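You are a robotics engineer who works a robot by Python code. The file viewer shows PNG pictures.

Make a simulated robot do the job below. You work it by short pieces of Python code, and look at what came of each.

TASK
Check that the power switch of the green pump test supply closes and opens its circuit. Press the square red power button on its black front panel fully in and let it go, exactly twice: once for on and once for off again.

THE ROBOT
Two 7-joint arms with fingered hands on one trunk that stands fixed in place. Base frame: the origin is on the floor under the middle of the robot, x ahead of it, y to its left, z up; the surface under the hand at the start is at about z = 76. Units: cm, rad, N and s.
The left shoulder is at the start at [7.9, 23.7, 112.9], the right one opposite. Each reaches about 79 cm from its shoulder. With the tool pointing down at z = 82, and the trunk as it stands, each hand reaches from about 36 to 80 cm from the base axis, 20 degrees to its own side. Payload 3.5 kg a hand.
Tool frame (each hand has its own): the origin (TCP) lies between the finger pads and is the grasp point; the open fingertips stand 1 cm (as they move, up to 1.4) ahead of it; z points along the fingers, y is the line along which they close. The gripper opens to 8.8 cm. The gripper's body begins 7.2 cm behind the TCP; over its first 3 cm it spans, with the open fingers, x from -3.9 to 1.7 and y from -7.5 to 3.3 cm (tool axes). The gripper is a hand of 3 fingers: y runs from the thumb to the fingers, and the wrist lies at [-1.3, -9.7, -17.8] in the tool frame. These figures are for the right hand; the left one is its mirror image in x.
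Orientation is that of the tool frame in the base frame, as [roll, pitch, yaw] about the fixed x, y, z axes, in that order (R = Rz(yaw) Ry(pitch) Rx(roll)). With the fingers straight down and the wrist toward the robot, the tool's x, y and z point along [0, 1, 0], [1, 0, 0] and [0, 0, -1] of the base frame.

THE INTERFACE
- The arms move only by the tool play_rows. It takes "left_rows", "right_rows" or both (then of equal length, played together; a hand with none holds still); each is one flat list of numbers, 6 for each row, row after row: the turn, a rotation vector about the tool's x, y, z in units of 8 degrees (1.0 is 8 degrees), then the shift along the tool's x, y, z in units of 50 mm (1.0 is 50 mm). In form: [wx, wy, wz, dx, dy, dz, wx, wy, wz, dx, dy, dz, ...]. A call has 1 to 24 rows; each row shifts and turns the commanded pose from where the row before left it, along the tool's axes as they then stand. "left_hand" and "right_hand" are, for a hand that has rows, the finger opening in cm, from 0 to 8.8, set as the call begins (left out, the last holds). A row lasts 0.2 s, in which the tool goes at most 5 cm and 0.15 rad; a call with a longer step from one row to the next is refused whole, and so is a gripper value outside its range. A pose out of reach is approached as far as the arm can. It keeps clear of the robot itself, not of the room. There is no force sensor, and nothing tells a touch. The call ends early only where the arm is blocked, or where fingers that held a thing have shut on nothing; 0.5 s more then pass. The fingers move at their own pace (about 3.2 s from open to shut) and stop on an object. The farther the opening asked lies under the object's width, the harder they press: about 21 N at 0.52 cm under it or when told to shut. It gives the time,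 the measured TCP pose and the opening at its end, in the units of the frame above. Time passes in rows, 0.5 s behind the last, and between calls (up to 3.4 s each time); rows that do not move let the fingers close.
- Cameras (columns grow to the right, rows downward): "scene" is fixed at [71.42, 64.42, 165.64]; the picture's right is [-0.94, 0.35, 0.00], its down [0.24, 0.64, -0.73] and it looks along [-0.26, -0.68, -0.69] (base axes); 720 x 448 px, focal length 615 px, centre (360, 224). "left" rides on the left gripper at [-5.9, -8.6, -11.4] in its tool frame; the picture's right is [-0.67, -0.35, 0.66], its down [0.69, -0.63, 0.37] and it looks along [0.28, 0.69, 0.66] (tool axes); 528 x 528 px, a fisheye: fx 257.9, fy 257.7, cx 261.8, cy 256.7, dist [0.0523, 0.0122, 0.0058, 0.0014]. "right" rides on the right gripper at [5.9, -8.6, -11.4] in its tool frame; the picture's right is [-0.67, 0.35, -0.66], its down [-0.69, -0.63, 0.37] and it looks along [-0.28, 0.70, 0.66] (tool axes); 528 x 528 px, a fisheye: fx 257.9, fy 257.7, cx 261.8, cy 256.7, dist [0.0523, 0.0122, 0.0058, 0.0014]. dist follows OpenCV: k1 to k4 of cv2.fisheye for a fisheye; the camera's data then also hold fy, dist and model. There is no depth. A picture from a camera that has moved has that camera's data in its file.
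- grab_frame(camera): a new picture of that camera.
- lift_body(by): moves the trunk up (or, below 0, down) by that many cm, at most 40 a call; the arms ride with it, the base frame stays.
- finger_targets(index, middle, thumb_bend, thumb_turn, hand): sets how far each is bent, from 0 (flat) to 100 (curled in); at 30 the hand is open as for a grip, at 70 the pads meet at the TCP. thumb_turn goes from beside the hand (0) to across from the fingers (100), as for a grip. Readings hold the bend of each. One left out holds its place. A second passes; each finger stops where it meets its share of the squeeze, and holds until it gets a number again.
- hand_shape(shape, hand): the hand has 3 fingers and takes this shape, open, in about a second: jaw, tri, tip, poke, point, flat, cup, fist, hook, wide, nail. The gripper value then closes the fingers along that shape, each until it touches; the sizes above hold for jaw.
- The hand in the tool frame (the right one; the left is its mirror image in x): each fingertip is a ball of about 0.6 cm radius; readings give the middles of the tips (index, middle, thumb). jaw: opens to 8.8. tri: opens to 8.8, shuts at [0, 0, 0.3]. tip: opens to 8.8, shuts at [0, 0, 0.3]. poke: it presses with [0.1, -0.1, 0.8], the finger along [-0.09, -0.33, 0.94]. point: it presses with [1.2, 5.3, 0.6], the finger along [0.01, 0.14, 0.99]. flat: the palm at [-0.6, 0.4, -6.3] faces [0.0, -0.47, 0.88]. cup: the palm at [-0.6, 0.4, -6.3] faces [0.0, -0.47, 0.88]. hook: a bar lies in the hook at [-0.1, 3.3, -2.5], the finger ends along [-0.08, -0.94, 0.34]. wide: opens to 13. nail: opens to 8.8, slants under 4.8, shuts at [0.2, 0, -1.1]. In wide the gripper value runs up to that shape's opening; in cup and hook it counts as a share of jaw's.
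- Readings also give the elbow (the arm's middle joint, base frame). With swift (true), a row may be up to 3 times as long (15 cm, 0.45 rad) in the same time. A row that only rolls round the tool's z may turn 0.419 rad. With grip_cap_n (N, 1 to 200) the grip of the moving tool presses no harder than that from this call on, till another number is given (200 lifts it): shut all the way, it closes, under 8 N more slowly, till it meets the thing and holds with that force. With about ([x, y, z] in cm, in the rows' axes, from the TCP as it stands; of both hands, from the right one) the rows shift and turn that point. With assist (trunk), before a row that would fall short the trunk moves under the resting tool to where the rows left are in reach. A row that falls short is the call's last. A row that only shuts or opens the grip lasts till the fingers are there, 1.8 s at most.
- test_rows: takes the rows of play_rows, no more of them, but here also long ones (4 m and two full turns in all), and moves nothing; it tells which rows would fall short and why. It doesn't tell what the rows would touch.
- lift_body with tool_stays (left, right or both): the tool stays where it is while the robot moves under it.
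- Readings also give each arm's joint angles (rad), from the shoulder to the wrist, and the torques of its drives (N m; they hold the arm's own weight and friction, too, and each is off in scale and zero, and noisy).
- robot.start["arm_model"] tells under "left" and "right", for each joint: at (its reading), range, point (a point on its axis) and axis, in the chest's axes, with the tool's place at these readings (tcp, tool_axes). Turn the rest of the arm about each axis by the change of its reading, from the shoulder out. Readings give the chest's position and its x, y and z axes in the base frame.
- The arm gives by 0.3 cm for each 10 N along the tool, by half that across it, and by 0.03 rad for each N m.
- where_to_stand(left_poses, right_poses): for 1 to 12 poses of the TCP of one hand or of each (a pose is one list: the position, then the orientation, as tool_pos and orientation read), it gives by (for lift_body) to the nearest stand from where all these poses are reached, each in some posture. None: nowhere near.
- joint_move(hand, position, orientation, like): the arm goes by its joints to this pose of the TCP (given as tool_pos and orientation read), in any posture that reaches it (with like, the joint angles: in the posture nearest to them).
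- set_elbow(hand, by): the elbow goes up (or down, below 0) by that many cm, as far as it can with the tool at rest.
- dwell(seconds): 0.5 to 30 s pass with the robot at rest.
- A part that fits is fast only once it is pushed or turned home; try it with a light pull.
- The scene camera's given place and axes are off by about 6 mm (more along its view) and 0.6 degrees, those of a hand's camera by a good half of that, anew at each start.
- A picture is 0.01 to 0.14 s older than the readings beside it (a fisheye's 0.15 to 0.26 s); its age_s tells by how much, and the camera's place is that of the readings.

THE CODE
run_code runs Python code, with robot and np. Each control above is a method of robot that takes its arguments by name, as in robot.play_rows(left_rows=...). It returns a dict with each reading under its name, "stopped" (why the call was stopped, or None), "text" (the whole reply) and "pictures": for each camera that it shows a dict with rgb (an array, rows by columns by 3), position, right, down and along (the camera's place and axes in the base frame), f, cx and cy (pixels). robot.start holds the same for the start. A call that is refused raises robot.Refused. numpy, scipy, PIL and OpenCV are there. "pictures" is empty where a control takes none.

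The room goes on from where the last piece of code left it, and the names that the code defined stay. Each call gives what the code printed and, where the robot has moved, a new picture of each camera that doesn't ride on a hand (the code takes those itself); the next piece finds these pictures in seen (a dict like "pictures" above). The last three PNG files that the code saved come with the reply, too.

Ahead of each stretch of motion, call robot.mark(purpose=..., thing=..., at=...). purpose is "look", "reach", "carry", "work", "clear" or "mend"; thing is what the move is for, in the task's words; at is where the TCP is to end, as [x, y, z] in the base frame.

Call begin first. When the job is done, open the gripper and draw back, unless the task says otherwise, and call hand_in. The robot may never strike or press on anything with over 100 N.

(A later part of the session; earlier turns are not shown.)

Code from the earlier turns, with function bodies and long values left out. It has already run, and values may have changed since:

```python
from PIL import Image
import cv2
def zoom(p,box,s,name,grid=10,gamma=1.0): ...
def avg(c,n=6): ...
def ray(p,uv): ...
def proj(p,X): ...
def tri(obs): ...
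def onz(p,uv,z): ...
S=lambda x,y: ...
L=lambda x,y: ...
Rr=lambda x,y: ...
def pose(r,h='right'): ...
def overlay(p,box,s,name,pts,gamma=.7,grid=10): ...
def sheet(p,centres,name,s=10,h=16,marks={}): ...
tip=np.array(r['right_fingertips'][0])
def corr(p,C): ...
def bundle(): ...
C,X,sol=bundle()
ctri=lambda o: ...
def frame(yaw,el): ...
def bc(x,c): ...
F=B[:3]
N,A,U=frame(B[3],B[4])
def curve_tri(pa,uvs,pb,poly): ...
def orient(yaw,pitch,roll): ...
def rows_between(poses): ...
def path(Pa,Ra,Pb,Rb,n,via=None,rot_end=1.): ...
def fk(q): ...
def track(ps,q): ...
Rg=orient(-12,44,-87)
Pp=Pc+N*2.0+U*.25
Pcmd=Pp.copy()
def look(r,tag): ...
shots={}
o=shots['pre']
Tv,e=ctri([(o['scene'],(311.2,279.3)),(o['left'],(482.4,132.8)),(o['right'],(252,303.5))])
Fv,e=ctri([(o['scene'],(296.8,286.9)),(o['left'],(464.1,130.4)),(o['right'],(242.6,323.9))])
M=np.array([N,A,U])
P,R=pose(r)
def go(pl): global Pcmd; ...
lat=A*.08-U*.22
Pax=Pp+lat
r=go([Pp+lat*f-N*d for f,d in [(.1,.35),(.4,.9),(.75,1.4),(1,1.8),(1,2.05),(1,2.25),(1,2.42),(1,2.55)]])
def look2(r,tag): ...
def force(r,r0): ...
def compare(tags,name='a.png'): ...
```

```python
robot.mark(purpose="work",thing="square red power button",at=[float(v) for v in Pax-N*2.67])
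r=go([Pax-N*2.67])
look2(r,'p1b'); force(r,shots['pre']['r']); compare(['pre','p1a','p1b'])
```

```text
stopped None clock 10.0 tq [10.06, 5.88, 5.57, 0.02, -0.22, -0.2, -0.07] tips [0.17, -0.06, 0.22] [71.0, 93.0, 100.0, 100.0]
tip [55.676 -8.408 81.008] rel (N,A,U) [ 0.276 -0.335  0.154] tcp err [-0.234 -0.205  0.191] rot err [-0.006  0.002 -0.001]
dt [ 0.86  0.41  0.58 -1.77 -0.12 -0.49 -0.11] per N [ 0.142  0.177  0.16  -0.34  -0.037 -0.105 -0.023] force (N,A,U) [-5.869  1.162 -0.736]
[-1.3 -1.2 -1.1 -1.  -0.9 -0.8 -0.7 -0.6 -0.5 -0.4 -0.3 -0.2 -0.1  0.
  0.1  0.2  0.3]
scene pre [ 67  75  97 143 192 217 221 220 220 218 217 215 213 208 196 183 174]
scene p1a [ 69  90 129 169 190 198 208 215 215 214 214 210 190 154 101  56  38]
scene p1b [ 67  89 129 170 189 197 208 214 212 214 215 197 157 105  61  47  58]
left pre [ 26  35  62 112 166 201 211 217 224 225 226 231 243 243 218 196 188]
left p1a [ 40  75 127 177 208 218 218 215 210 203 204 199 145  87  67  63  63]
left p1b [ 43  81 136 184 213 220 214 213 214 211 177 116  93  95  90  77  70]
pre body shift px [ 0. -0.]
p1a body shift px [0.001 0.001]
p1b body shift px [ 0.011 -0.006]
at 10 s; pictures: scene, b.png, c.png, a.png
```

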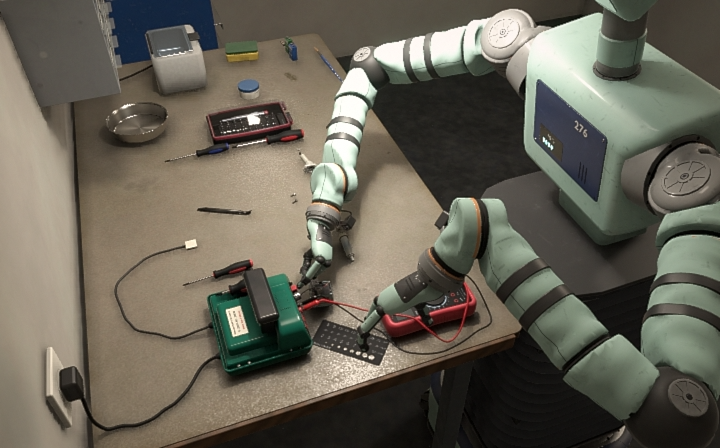

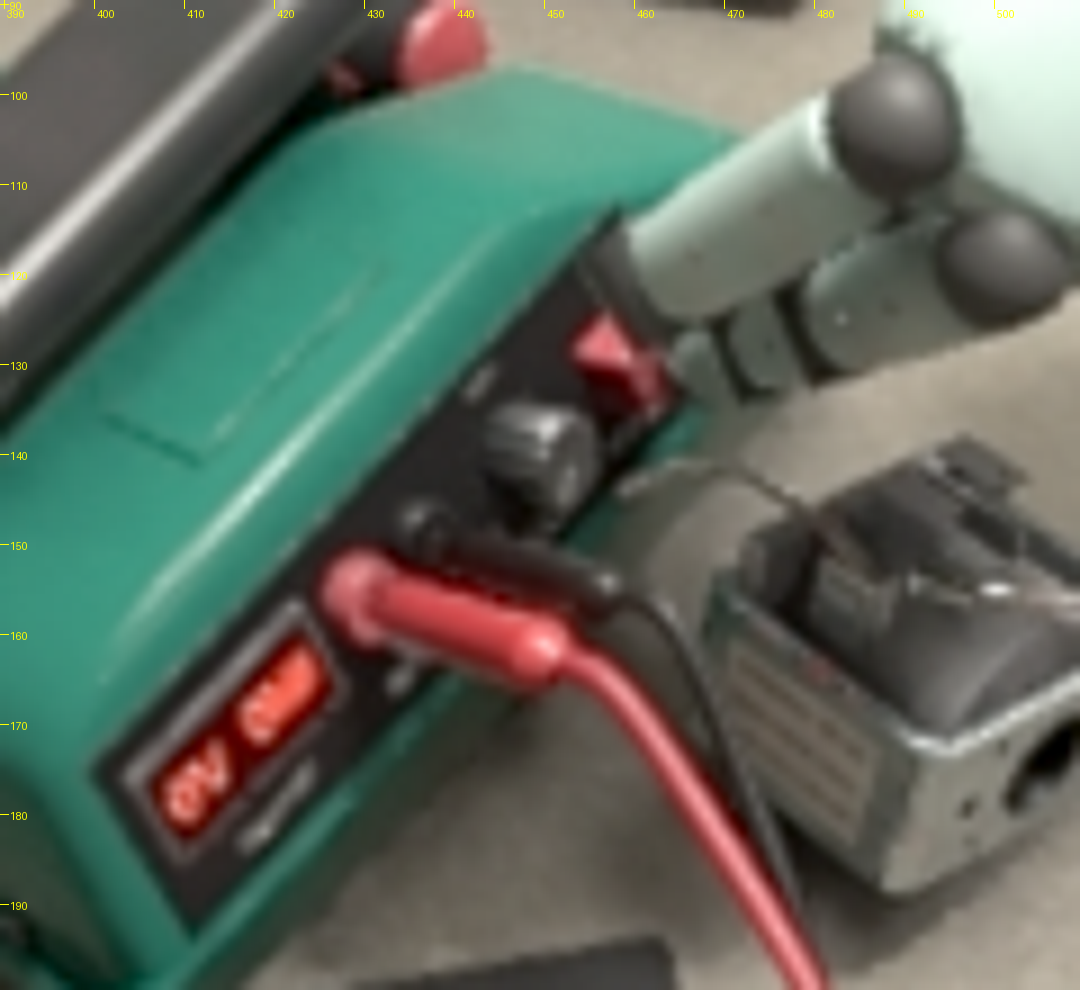

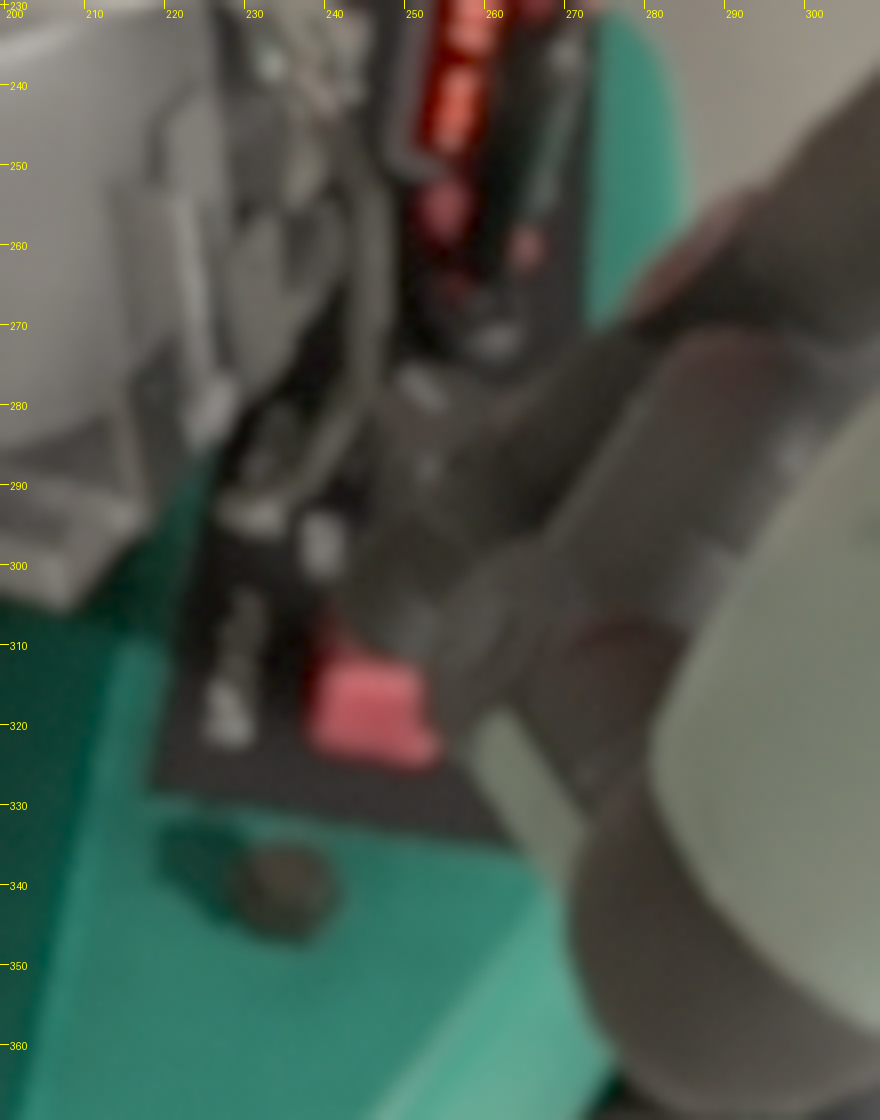

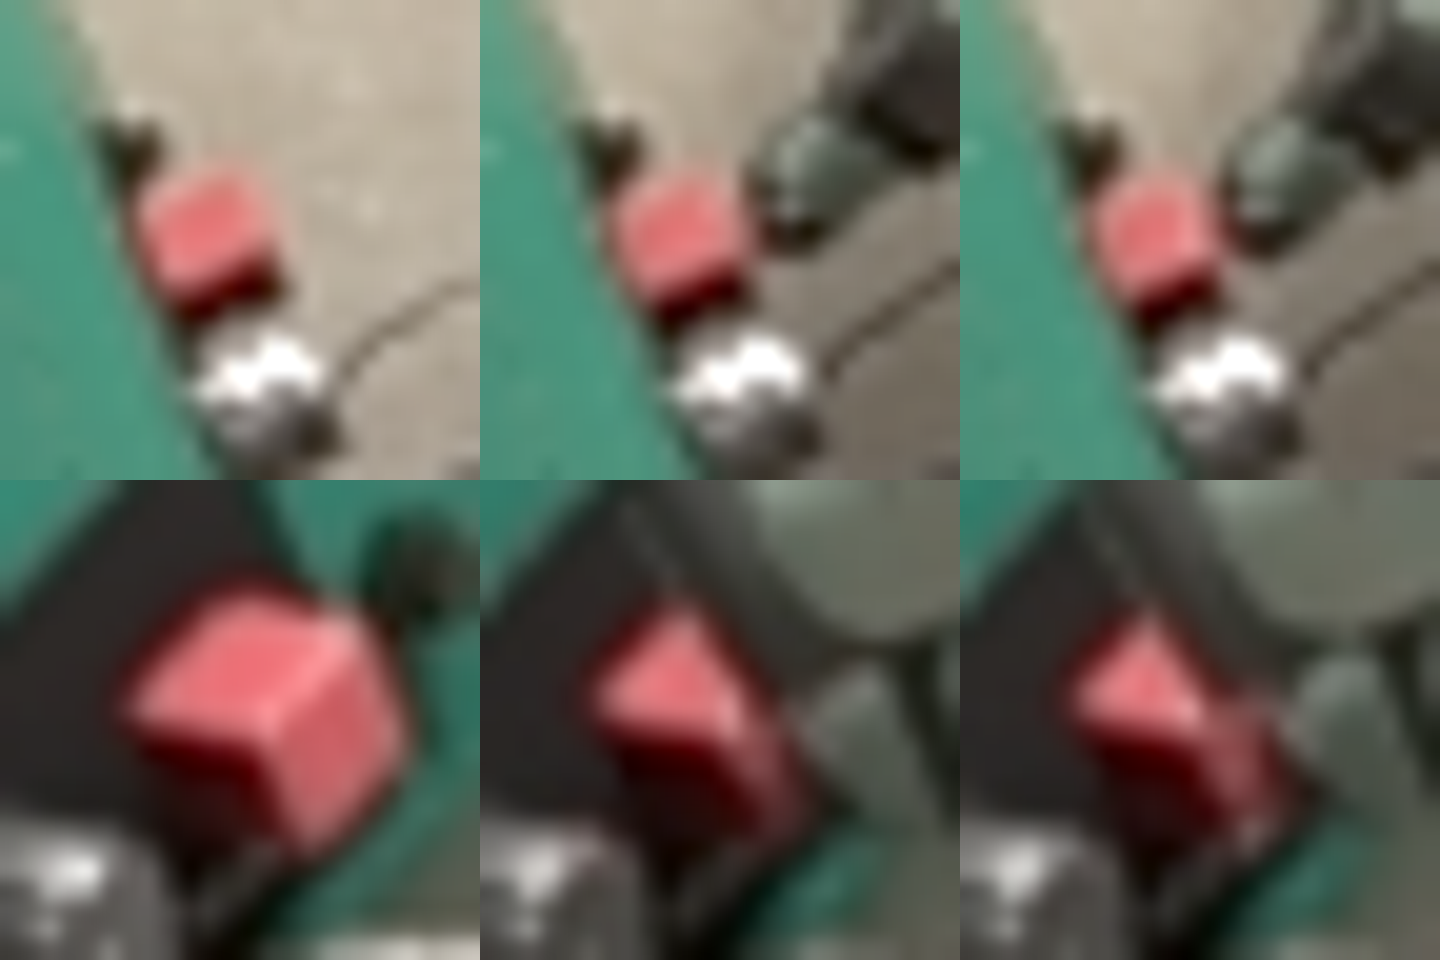

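```python
robot.mark(purpose="work",thing="square red power button",at=[float(v) for v in Pax-N*2.87])
r=go([Pax-N*2.77,Pax-N*2.87])
look2(r,'p1c'); force(r,shots['pre']['r']); compare(['p1a','p1b','p1c'])
```

```text
stopped None clock 10.6 tq [11.51, 6.45, 6.71, -0.88, -0.38, -0.24, -0.19] tips [0.18, -0.06, 0.15] [71.0, 93.0, 100.0, 100.0]
tip [55.641 -8.469 81.04 ] rel (N,A,U) [ 0.318 -0.397  0.177] tcp err [-0.408 -0.255  0.23 ] rot err [-0.007  0.002 -0.001]
dt [ 2.31  0.98  1.72 -2.67 -0.28 -0.53 -0.23] per N [ 0.143  0.177  0.16  -0.34  -0.037 -0.105 -0.023] force (N,A,U) [-8.204  1.4    1.246]
[-1.3 -1.2 -1.1 -1.  -0.9 -0.8 -0.7 -0.6 -0.5 -0.4 -0.3 -0.2 -0.1  0.
  0.1  0.2  0.3]
scene p1a [ 69  90 129 169 190 198 208 215 215 214 214 210 190 154 101  56  38]
scene p1b [ 67  89 129 170 189 197 208 214 212 214 215 197 157 105  61  47  58]
scene p1c [ 65  84 120 160 181 191 202 208 209 204 189 156 108  67  50  60  83]
left p1a [ 40  75 127 177 208 218 218 215 210 203 204 199 145  87  67  63  63]
left p1b [ 43  81 136 184 213 220 214 213 214 211 177 116  93  95  90  77  70]
left p1c [ 42  77 129 180 209 220 224 225 212 170 119  80  72  77  74  74  78]
p1a body shift px [0.001 0.001]
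p1b body shift px [ 0.011 -0.006]
p1c body shift px [ 0.012 -0.006]
at 11 s; pictures: scene, b.png, c.png, a.png
```

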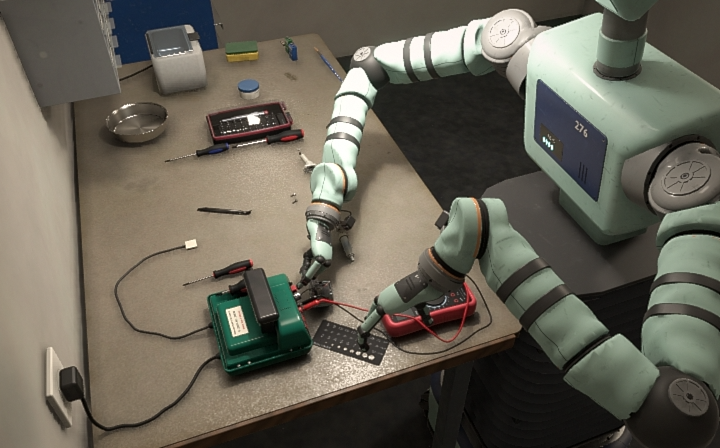

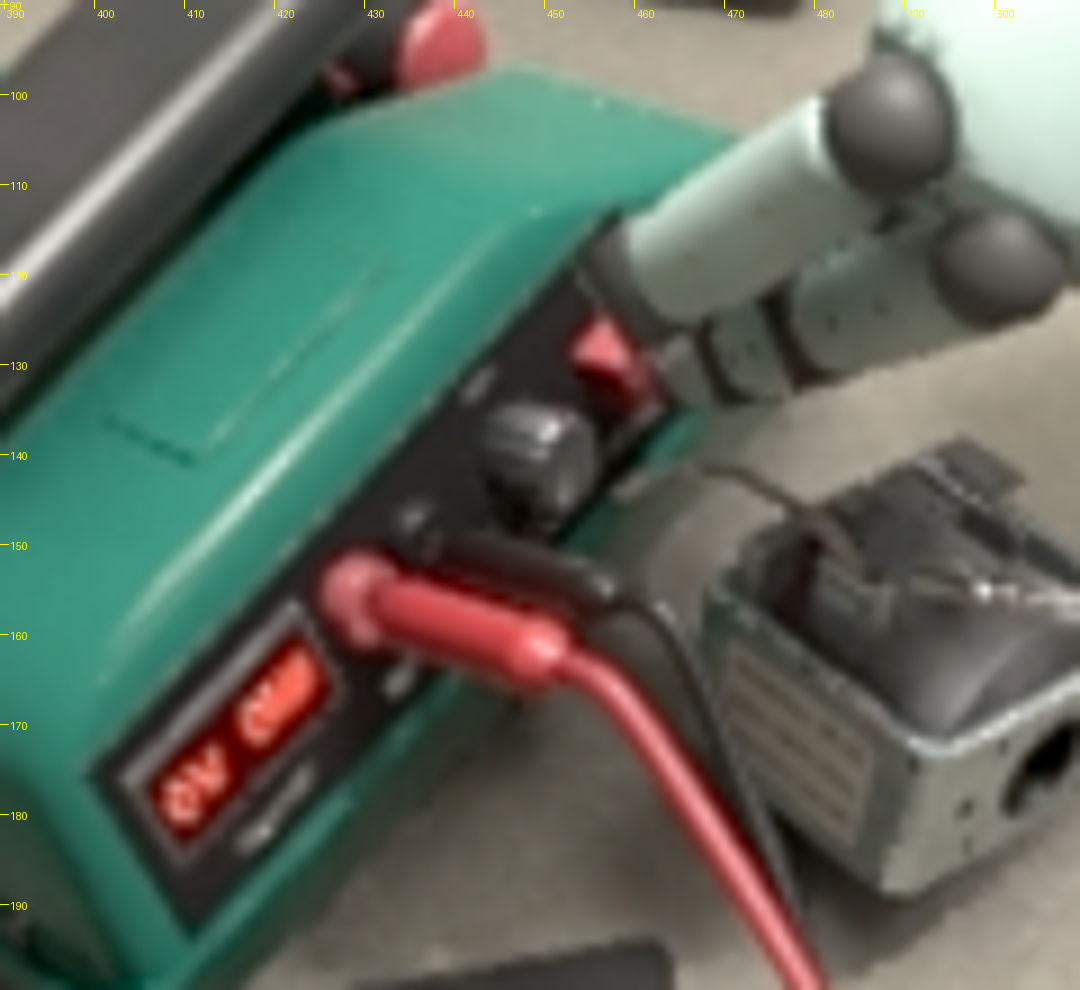

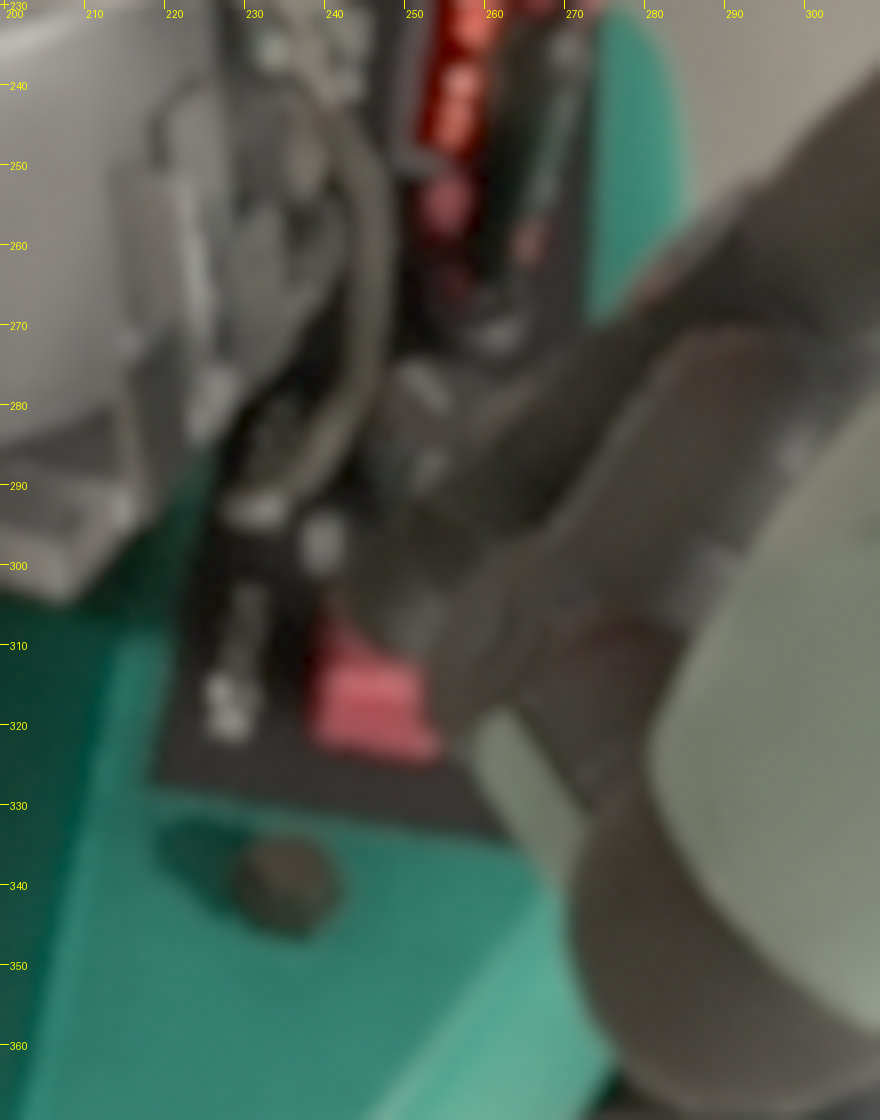

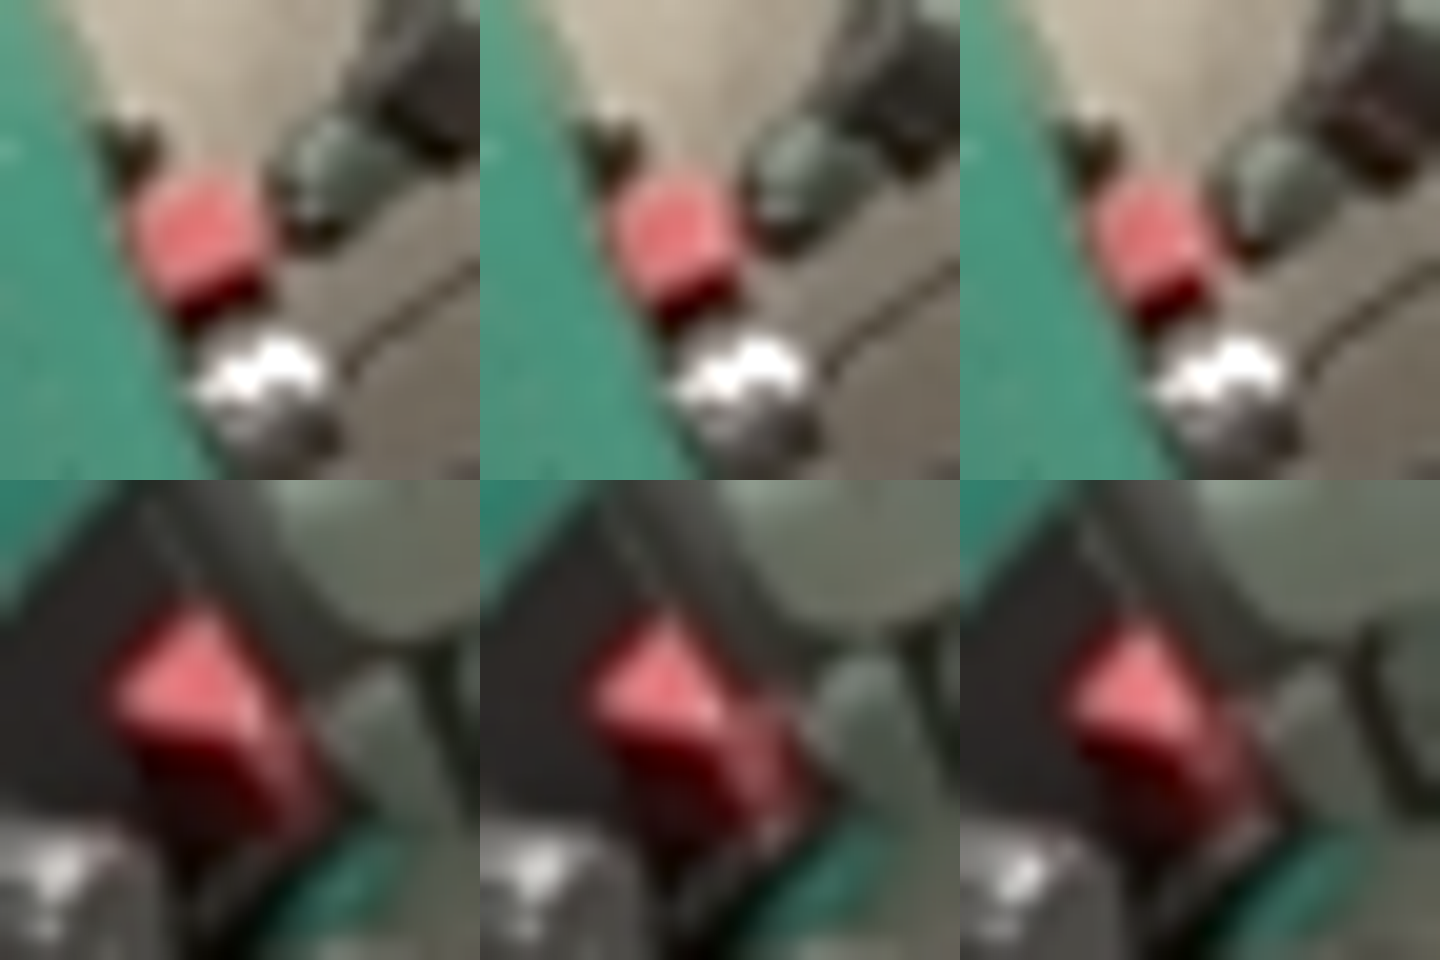

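```python
robot.mark(purpose="work",thing="square red power button",at=[float(v) for v in Pax-N*3.02])
r=go([Pax-N*2.95,Pax-N*3.02])
look2(r,'p1d'); force(r,shots['pre']['r']); compare(['p1b','p1c','p1d'])
```

```text
stopped None clock 11.1 tq [11.49, 5.99, 6.67, -1.36, -0.39, -0.41, -0.21] tips [0.24, -0.13, 0.2] [71.0, 93.0, 100.0, 100.0]
tip [55.74  -8.364 80.916] rel (N,A,U) [ 0.191 -0.292  0.08 ] tcp err [-0.443 -0.105  0.236] rot err [-0.007  0.002 -0.001]
dt [ 2.29  0.52  1.68 -3.15 -0.29 -0.7  -0.25] per N [ 0.142  0.178  0.159 -0.34  -0.037 -0.105 -0.023] force (N,A,U) [-11.073   2.958  -0.026]
[-1.3 -1.2 -1.1 -1.  -0.9 -0.8 -0.7 -0.6 -0.5 -0.4 -0.3 -0.2 -0.1  0.
  0.1  0.2  0.3]
scene p1b [ 67  89 129 170 189 197 208 214 212 214 215 197 157 105  61  47  58]
scene p1c [ 65  84 120 160 181 191 202 208 209 204 189 156 108  67  50  60  83]
scene p1d [ 65  85 122 162 182 191 202 210 210 207 193 155 100  57  47  62  83]
left p1b [ 43  81 136 184 213 220 214 213 214 211 177 116  93  95  90  77  70]
left p1c [ 42  77 129 180 209 220 224 225 212 170 119  80  72  77  74  74  78]
left p1d [ 41  76 127 175 205 213 206 207 209 189 145  92  73  74  71  74  79]
p1b body shift px [ 0.011 -0.006]
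p1c body shift px [ 0.012 -0.006]
p1d body shift px [0.006 0.001]
at 11 s; pictures: scene, b.png, c.png, a.png
```

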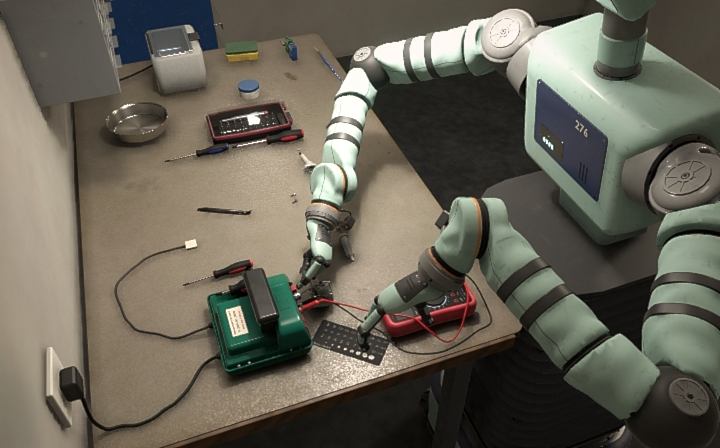

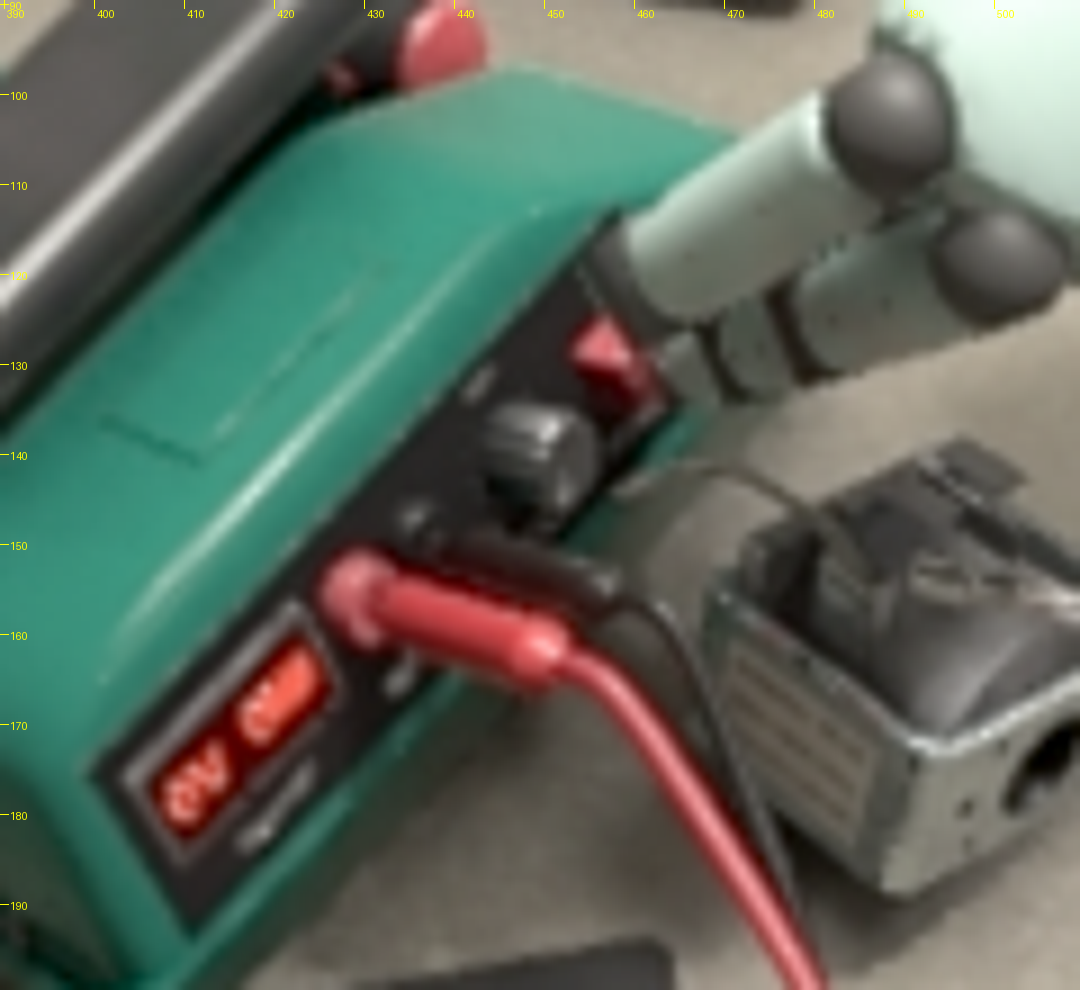

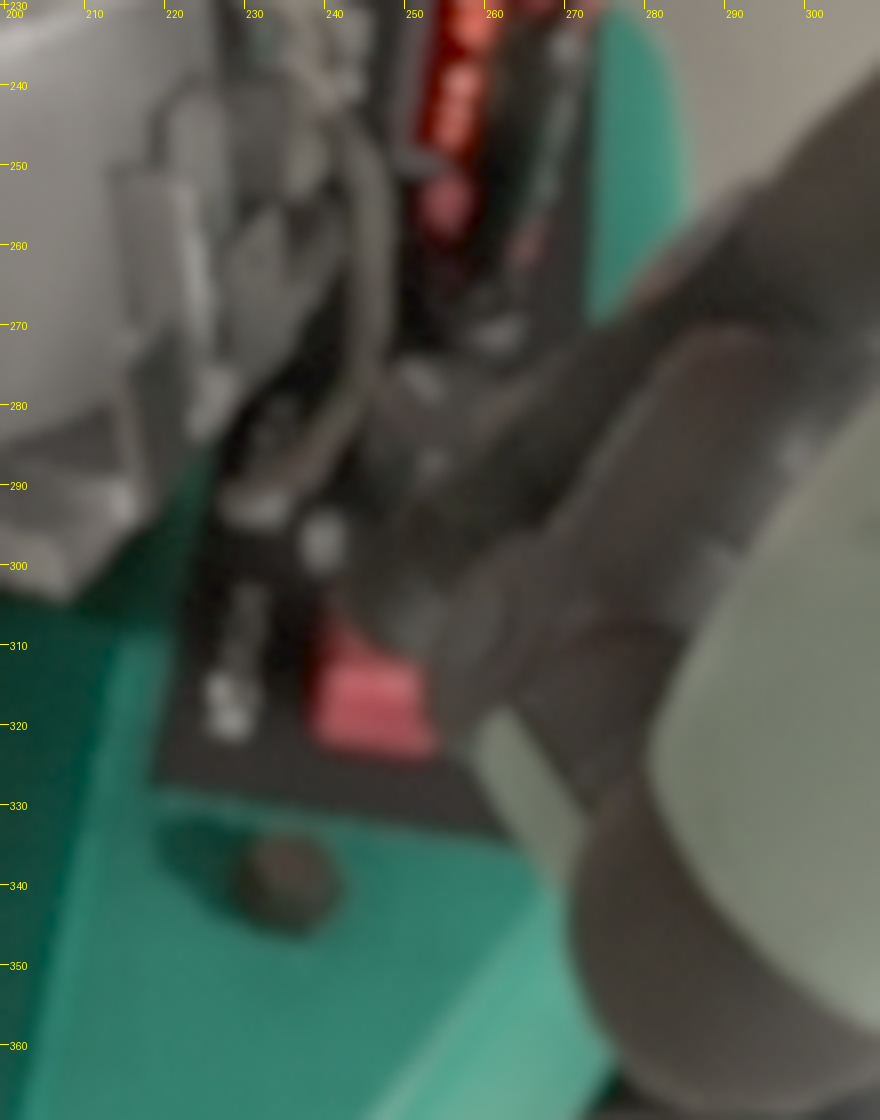

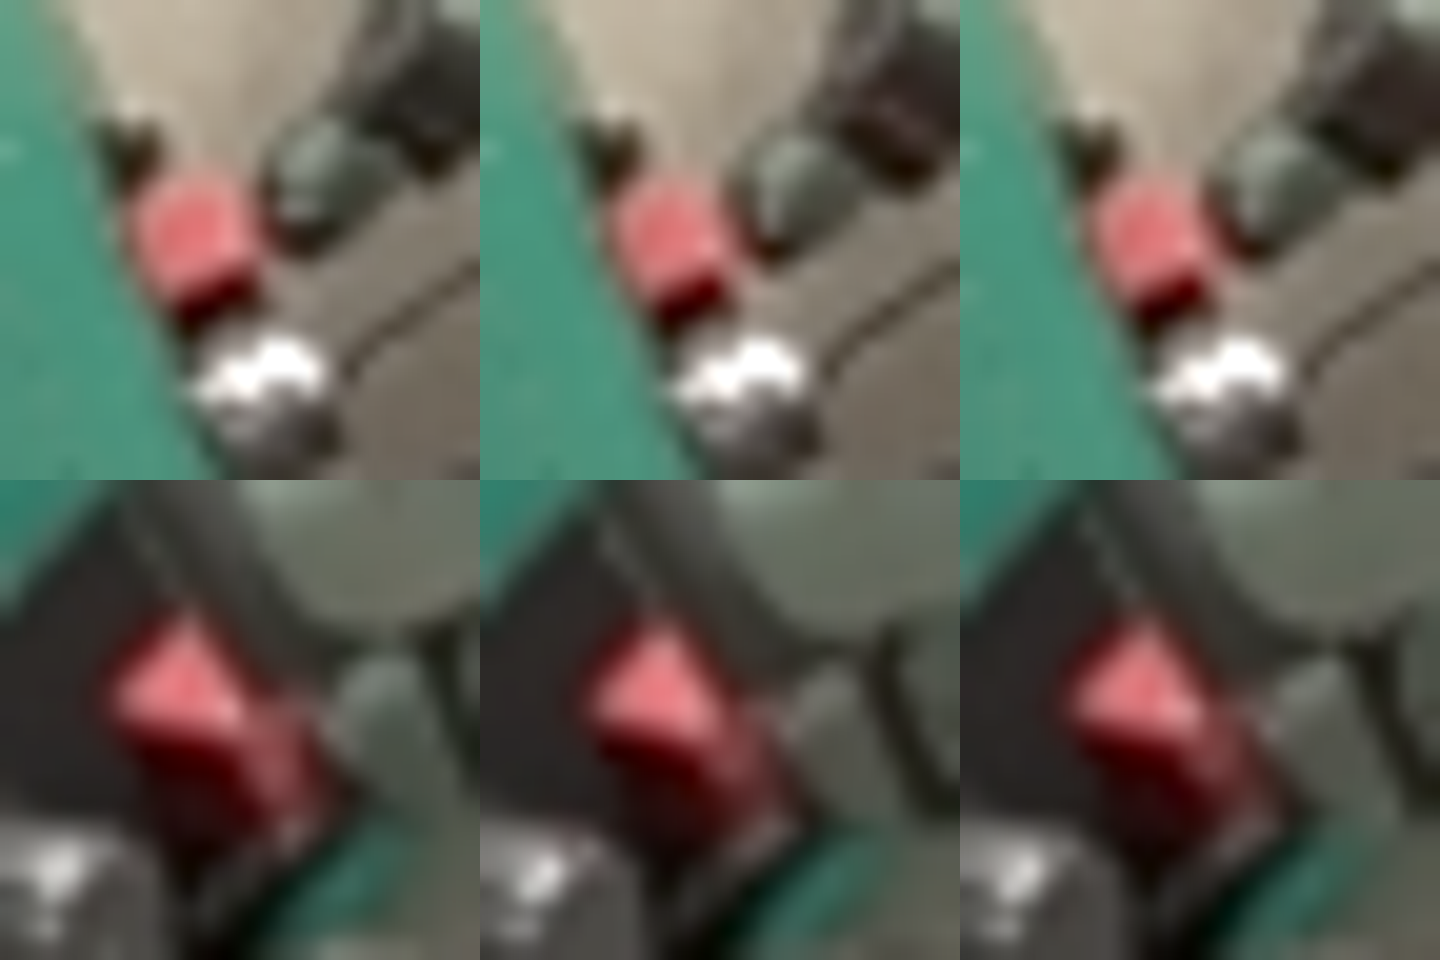

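```python
robot.mark(purpose="clear",thing="square red power button",at=[float(v) for v in Pax-N*1.3])
r=go([Pax-N*d for d in [2.75,2.3,1.7,1.3]])
look2(r,'rel1'); force(r,shots['pre']['r']); compare(['pre','p1d','rel1'])
```

```text
stopped None clock 12.4 tq [9.77, 4.66, 5.11, 1.4, -0.07, 0.39, -0.04] tips [0.16, 0.09, 0.33] [71.0, 93.0, 100.0, 100.0]
tip [54.59  -8.274 81.29 ] rel (N,A,U) [ 1.397 -0.203  0.164] tcp err [-0.075 -0.236  0.168] rot err [-0.005  0.002  0.   ]
dt [ 0.57 -0.81  0.12 -0.39  0.03  0.1  -0.08] per N [ 0.142  0.173  0.165 -0.342 -0.041 -0.105 -0.023] force (N,A,U) [-2.667  2.622 -0.585]
[-1.3 -1.2 -1.1 -1.  -0.9 -0.8 -0.7 -0.6 -0.5 -0.4 -0.3 -0.2 -0.1  0.
  0.1  0.2  0.3]
scene pre [ 67  75  97 143 192 217 221 220 220 218 217 215 213 208 196 183 174]
scene p1d [ 65  85 122 162 182 191 202 210 210 207 193 155 100  57  47  62  83]
scene rel1 [ 70  78  95 136 181 204 209 210 211 212 213 213 211 203 190 178 170]
left pre [ 26  35  62 112 166 201 211 217 224 225 226 231 243 243 218 196 188]
left p1d [ 41  76 127 175 205 213 206 207 209 189 145  92  73  74  71  74  79]
left rel1 [ 26  35  63 113 168 203 213 216 218 216 215 222 237 238 209 182 172]
pre body shift px [ 0. -0.]
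p1d body shift px [0.006 0.001]
rel1 body shift px [0.005 0.004]
at 12 s; pictures: scene, b.png, c.png, a.png
```

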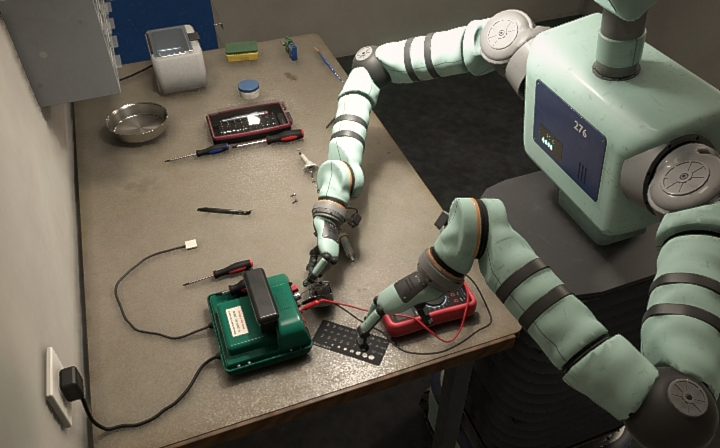

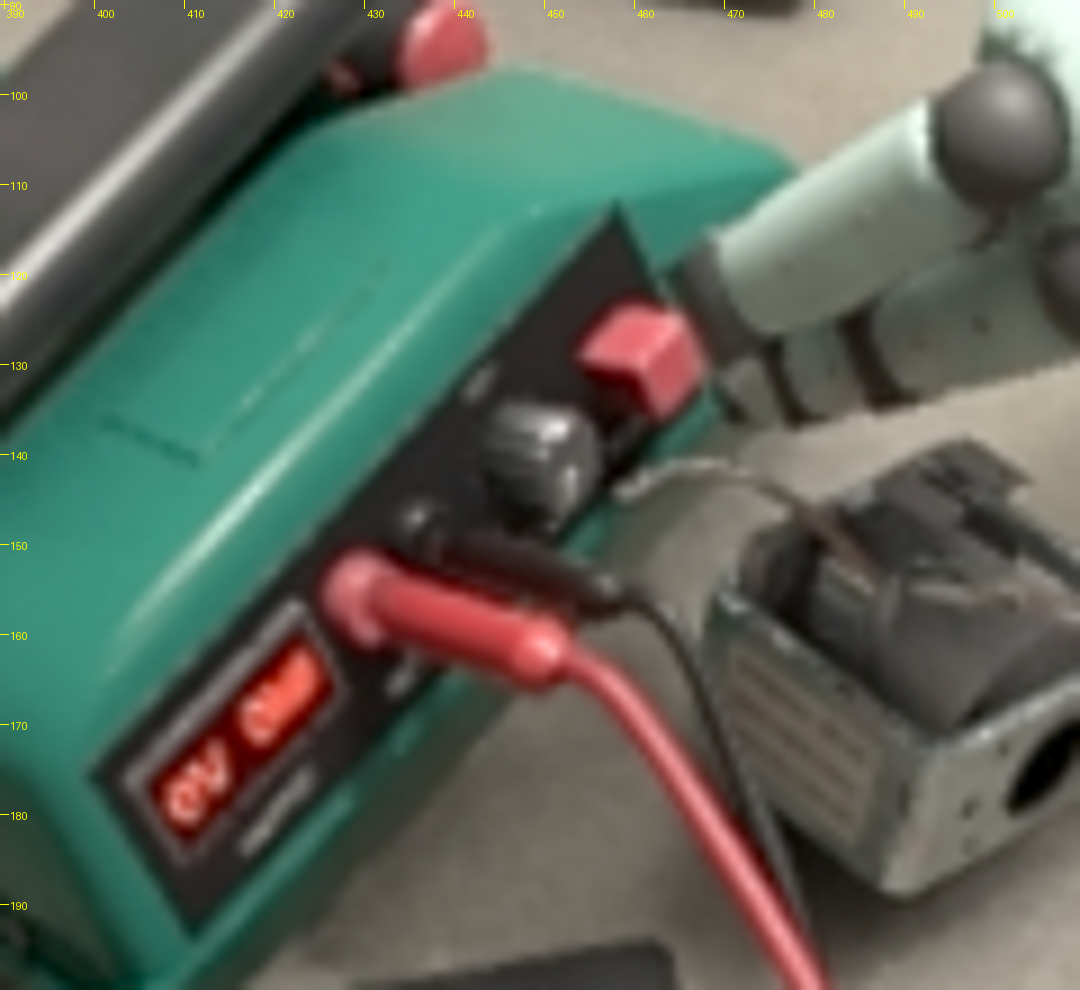

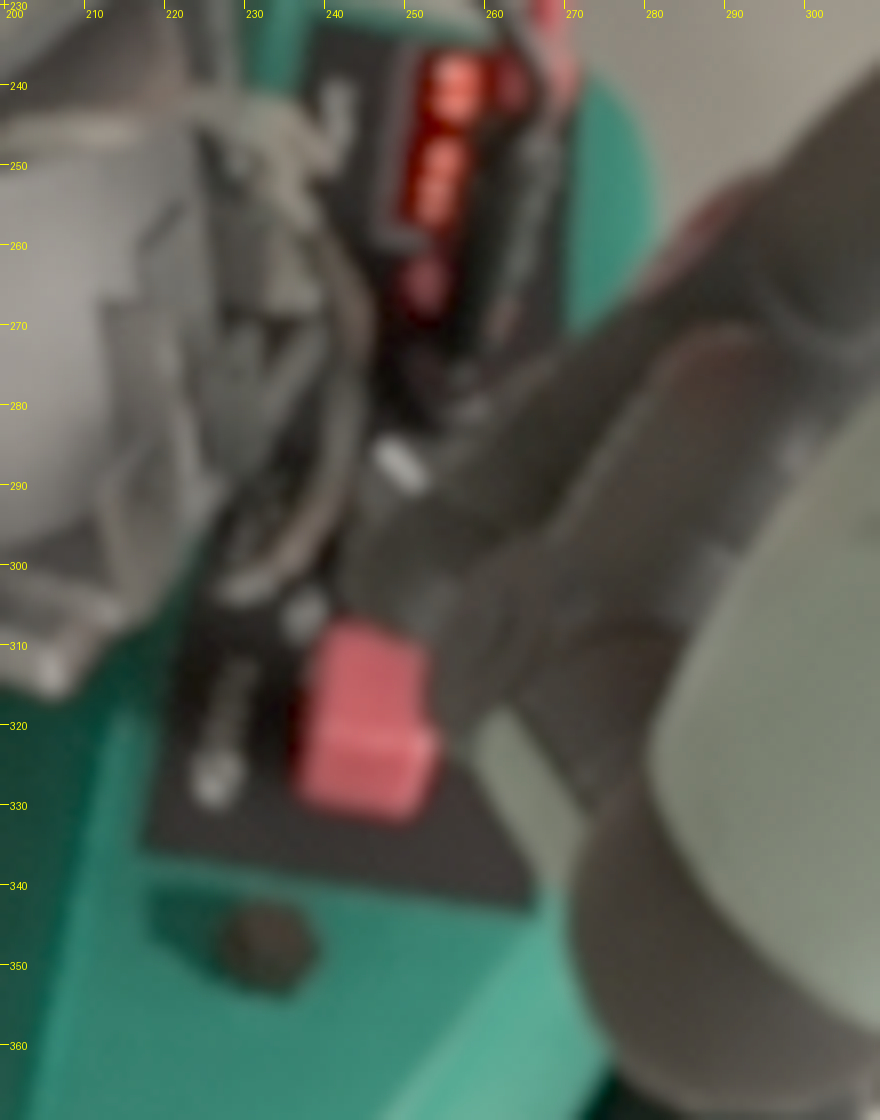

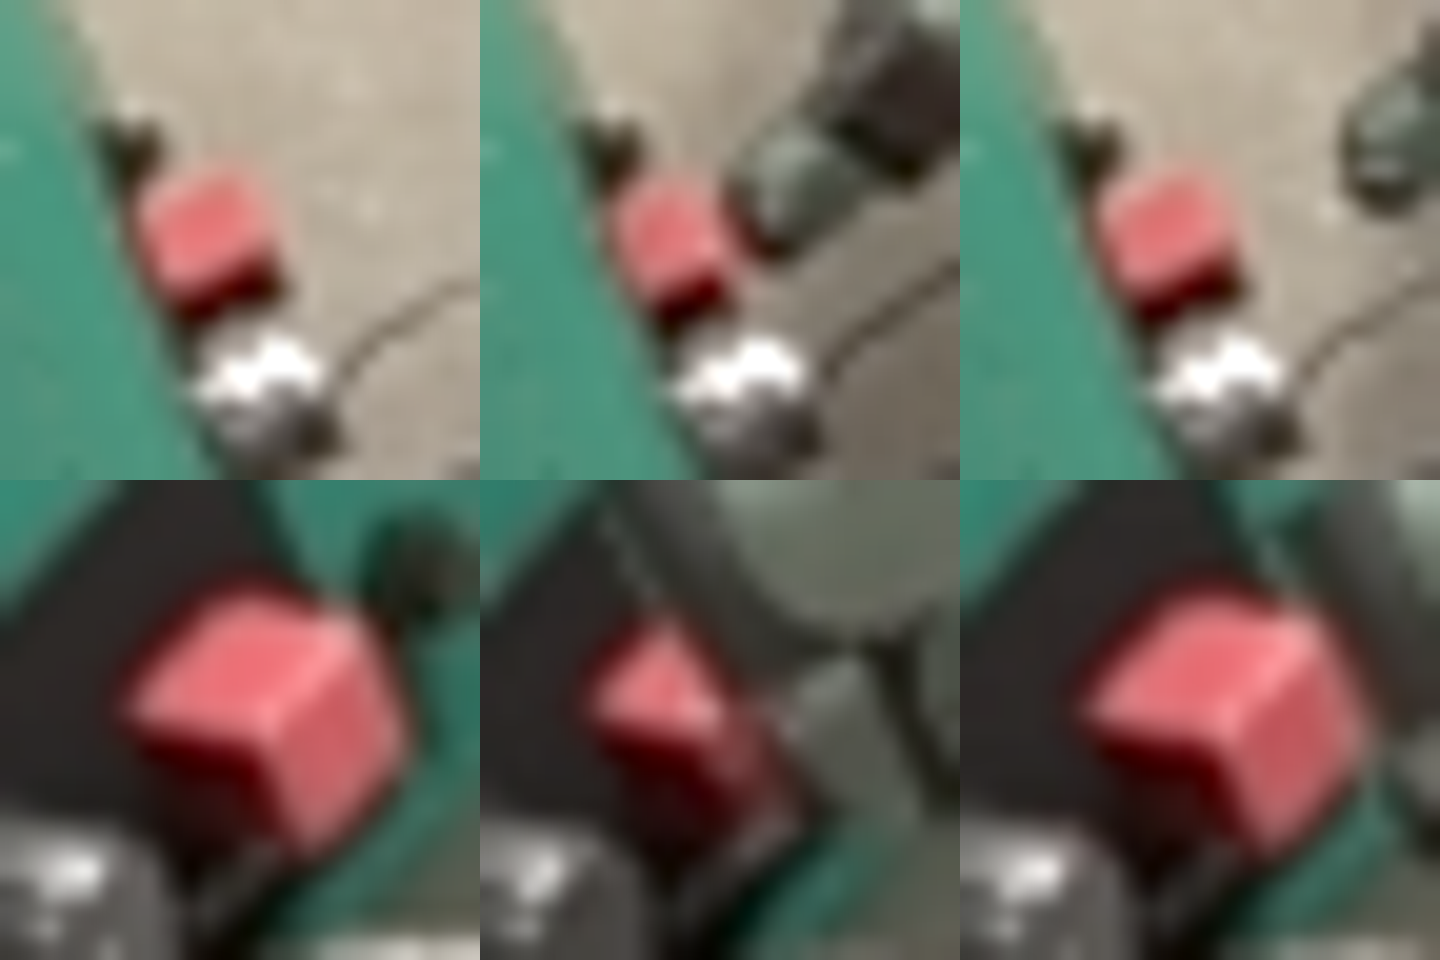

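```python
robot.mark(purpose="work",thing="square red power button",at=[float(v) for v in Pax-N*3.0])
r=go([Pax-N*d for d in [1.65,2.05,2.35,2.6,2.83,3.0]])
look2(r,'p2'); force(r,shots['pre']['r']); compare(['rel1','p1d','p2'])
```

```text
stopped None clock 14.1 tq [10.6, 6.96, 5.79, -1.71, -0.28, -0.56, -0.17] tips [0.23, -0.09, 0.19] [72.0, 93.0, 100.0, 100.0]
tip [55.691 -8.309 81.011] rel (N,A,U) [ 0.261 -0.237  0.16 ] tcp err [-0.474 -0.085  0.301] rot err [-0.008  0.001 -0.   ]
dt [ 1.4   1.49  0.8  -3.5  -0.18 -0.85 -0.21] per N [ 0.143  0.178  0.159 -0.34  -0.037 -0.105 -0.023] force (N,A,U) [-8.919  0.513 -0.837]
[-1.3 -1.2 -1.1 -1.  -0.9 -0.8 -0.7 -0.6 -0.5 -0.4 -0.3 -0.2 -0.1  0.
  0.1  0.2  0.3]
scene rel1 [ 70  78  95 136 181 204 209 210 211 212 213 213 211 203 190 178 170]
scene p1d [ 65  85 122 162 182 191 202 210 210 207 193 155 100  57  47  62  83]
scene p2 [ 65  84 123 163 182 191 202 209 209 204 189 161 119  76  50  59  91]
left rel1 [ 26  35  63 113 168 203 213 216 218 216 215 222 237 238 209 182 172]
left p1d [ 41  76 127 175 205 213 206 207 209 189 145  92  73  74  71  74  79]
left p2 [ 42  77 130 182 211 221 220 190 139  90  59  57  67  76  79  79  78]
rel1 body shift px [0.005 0.004]
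p1d body shift px [0.006 0.001]
p2 body shift px [ 0.012 -0.009]
at 14 s; pictures: scene, b.png, c.png, a.png
```

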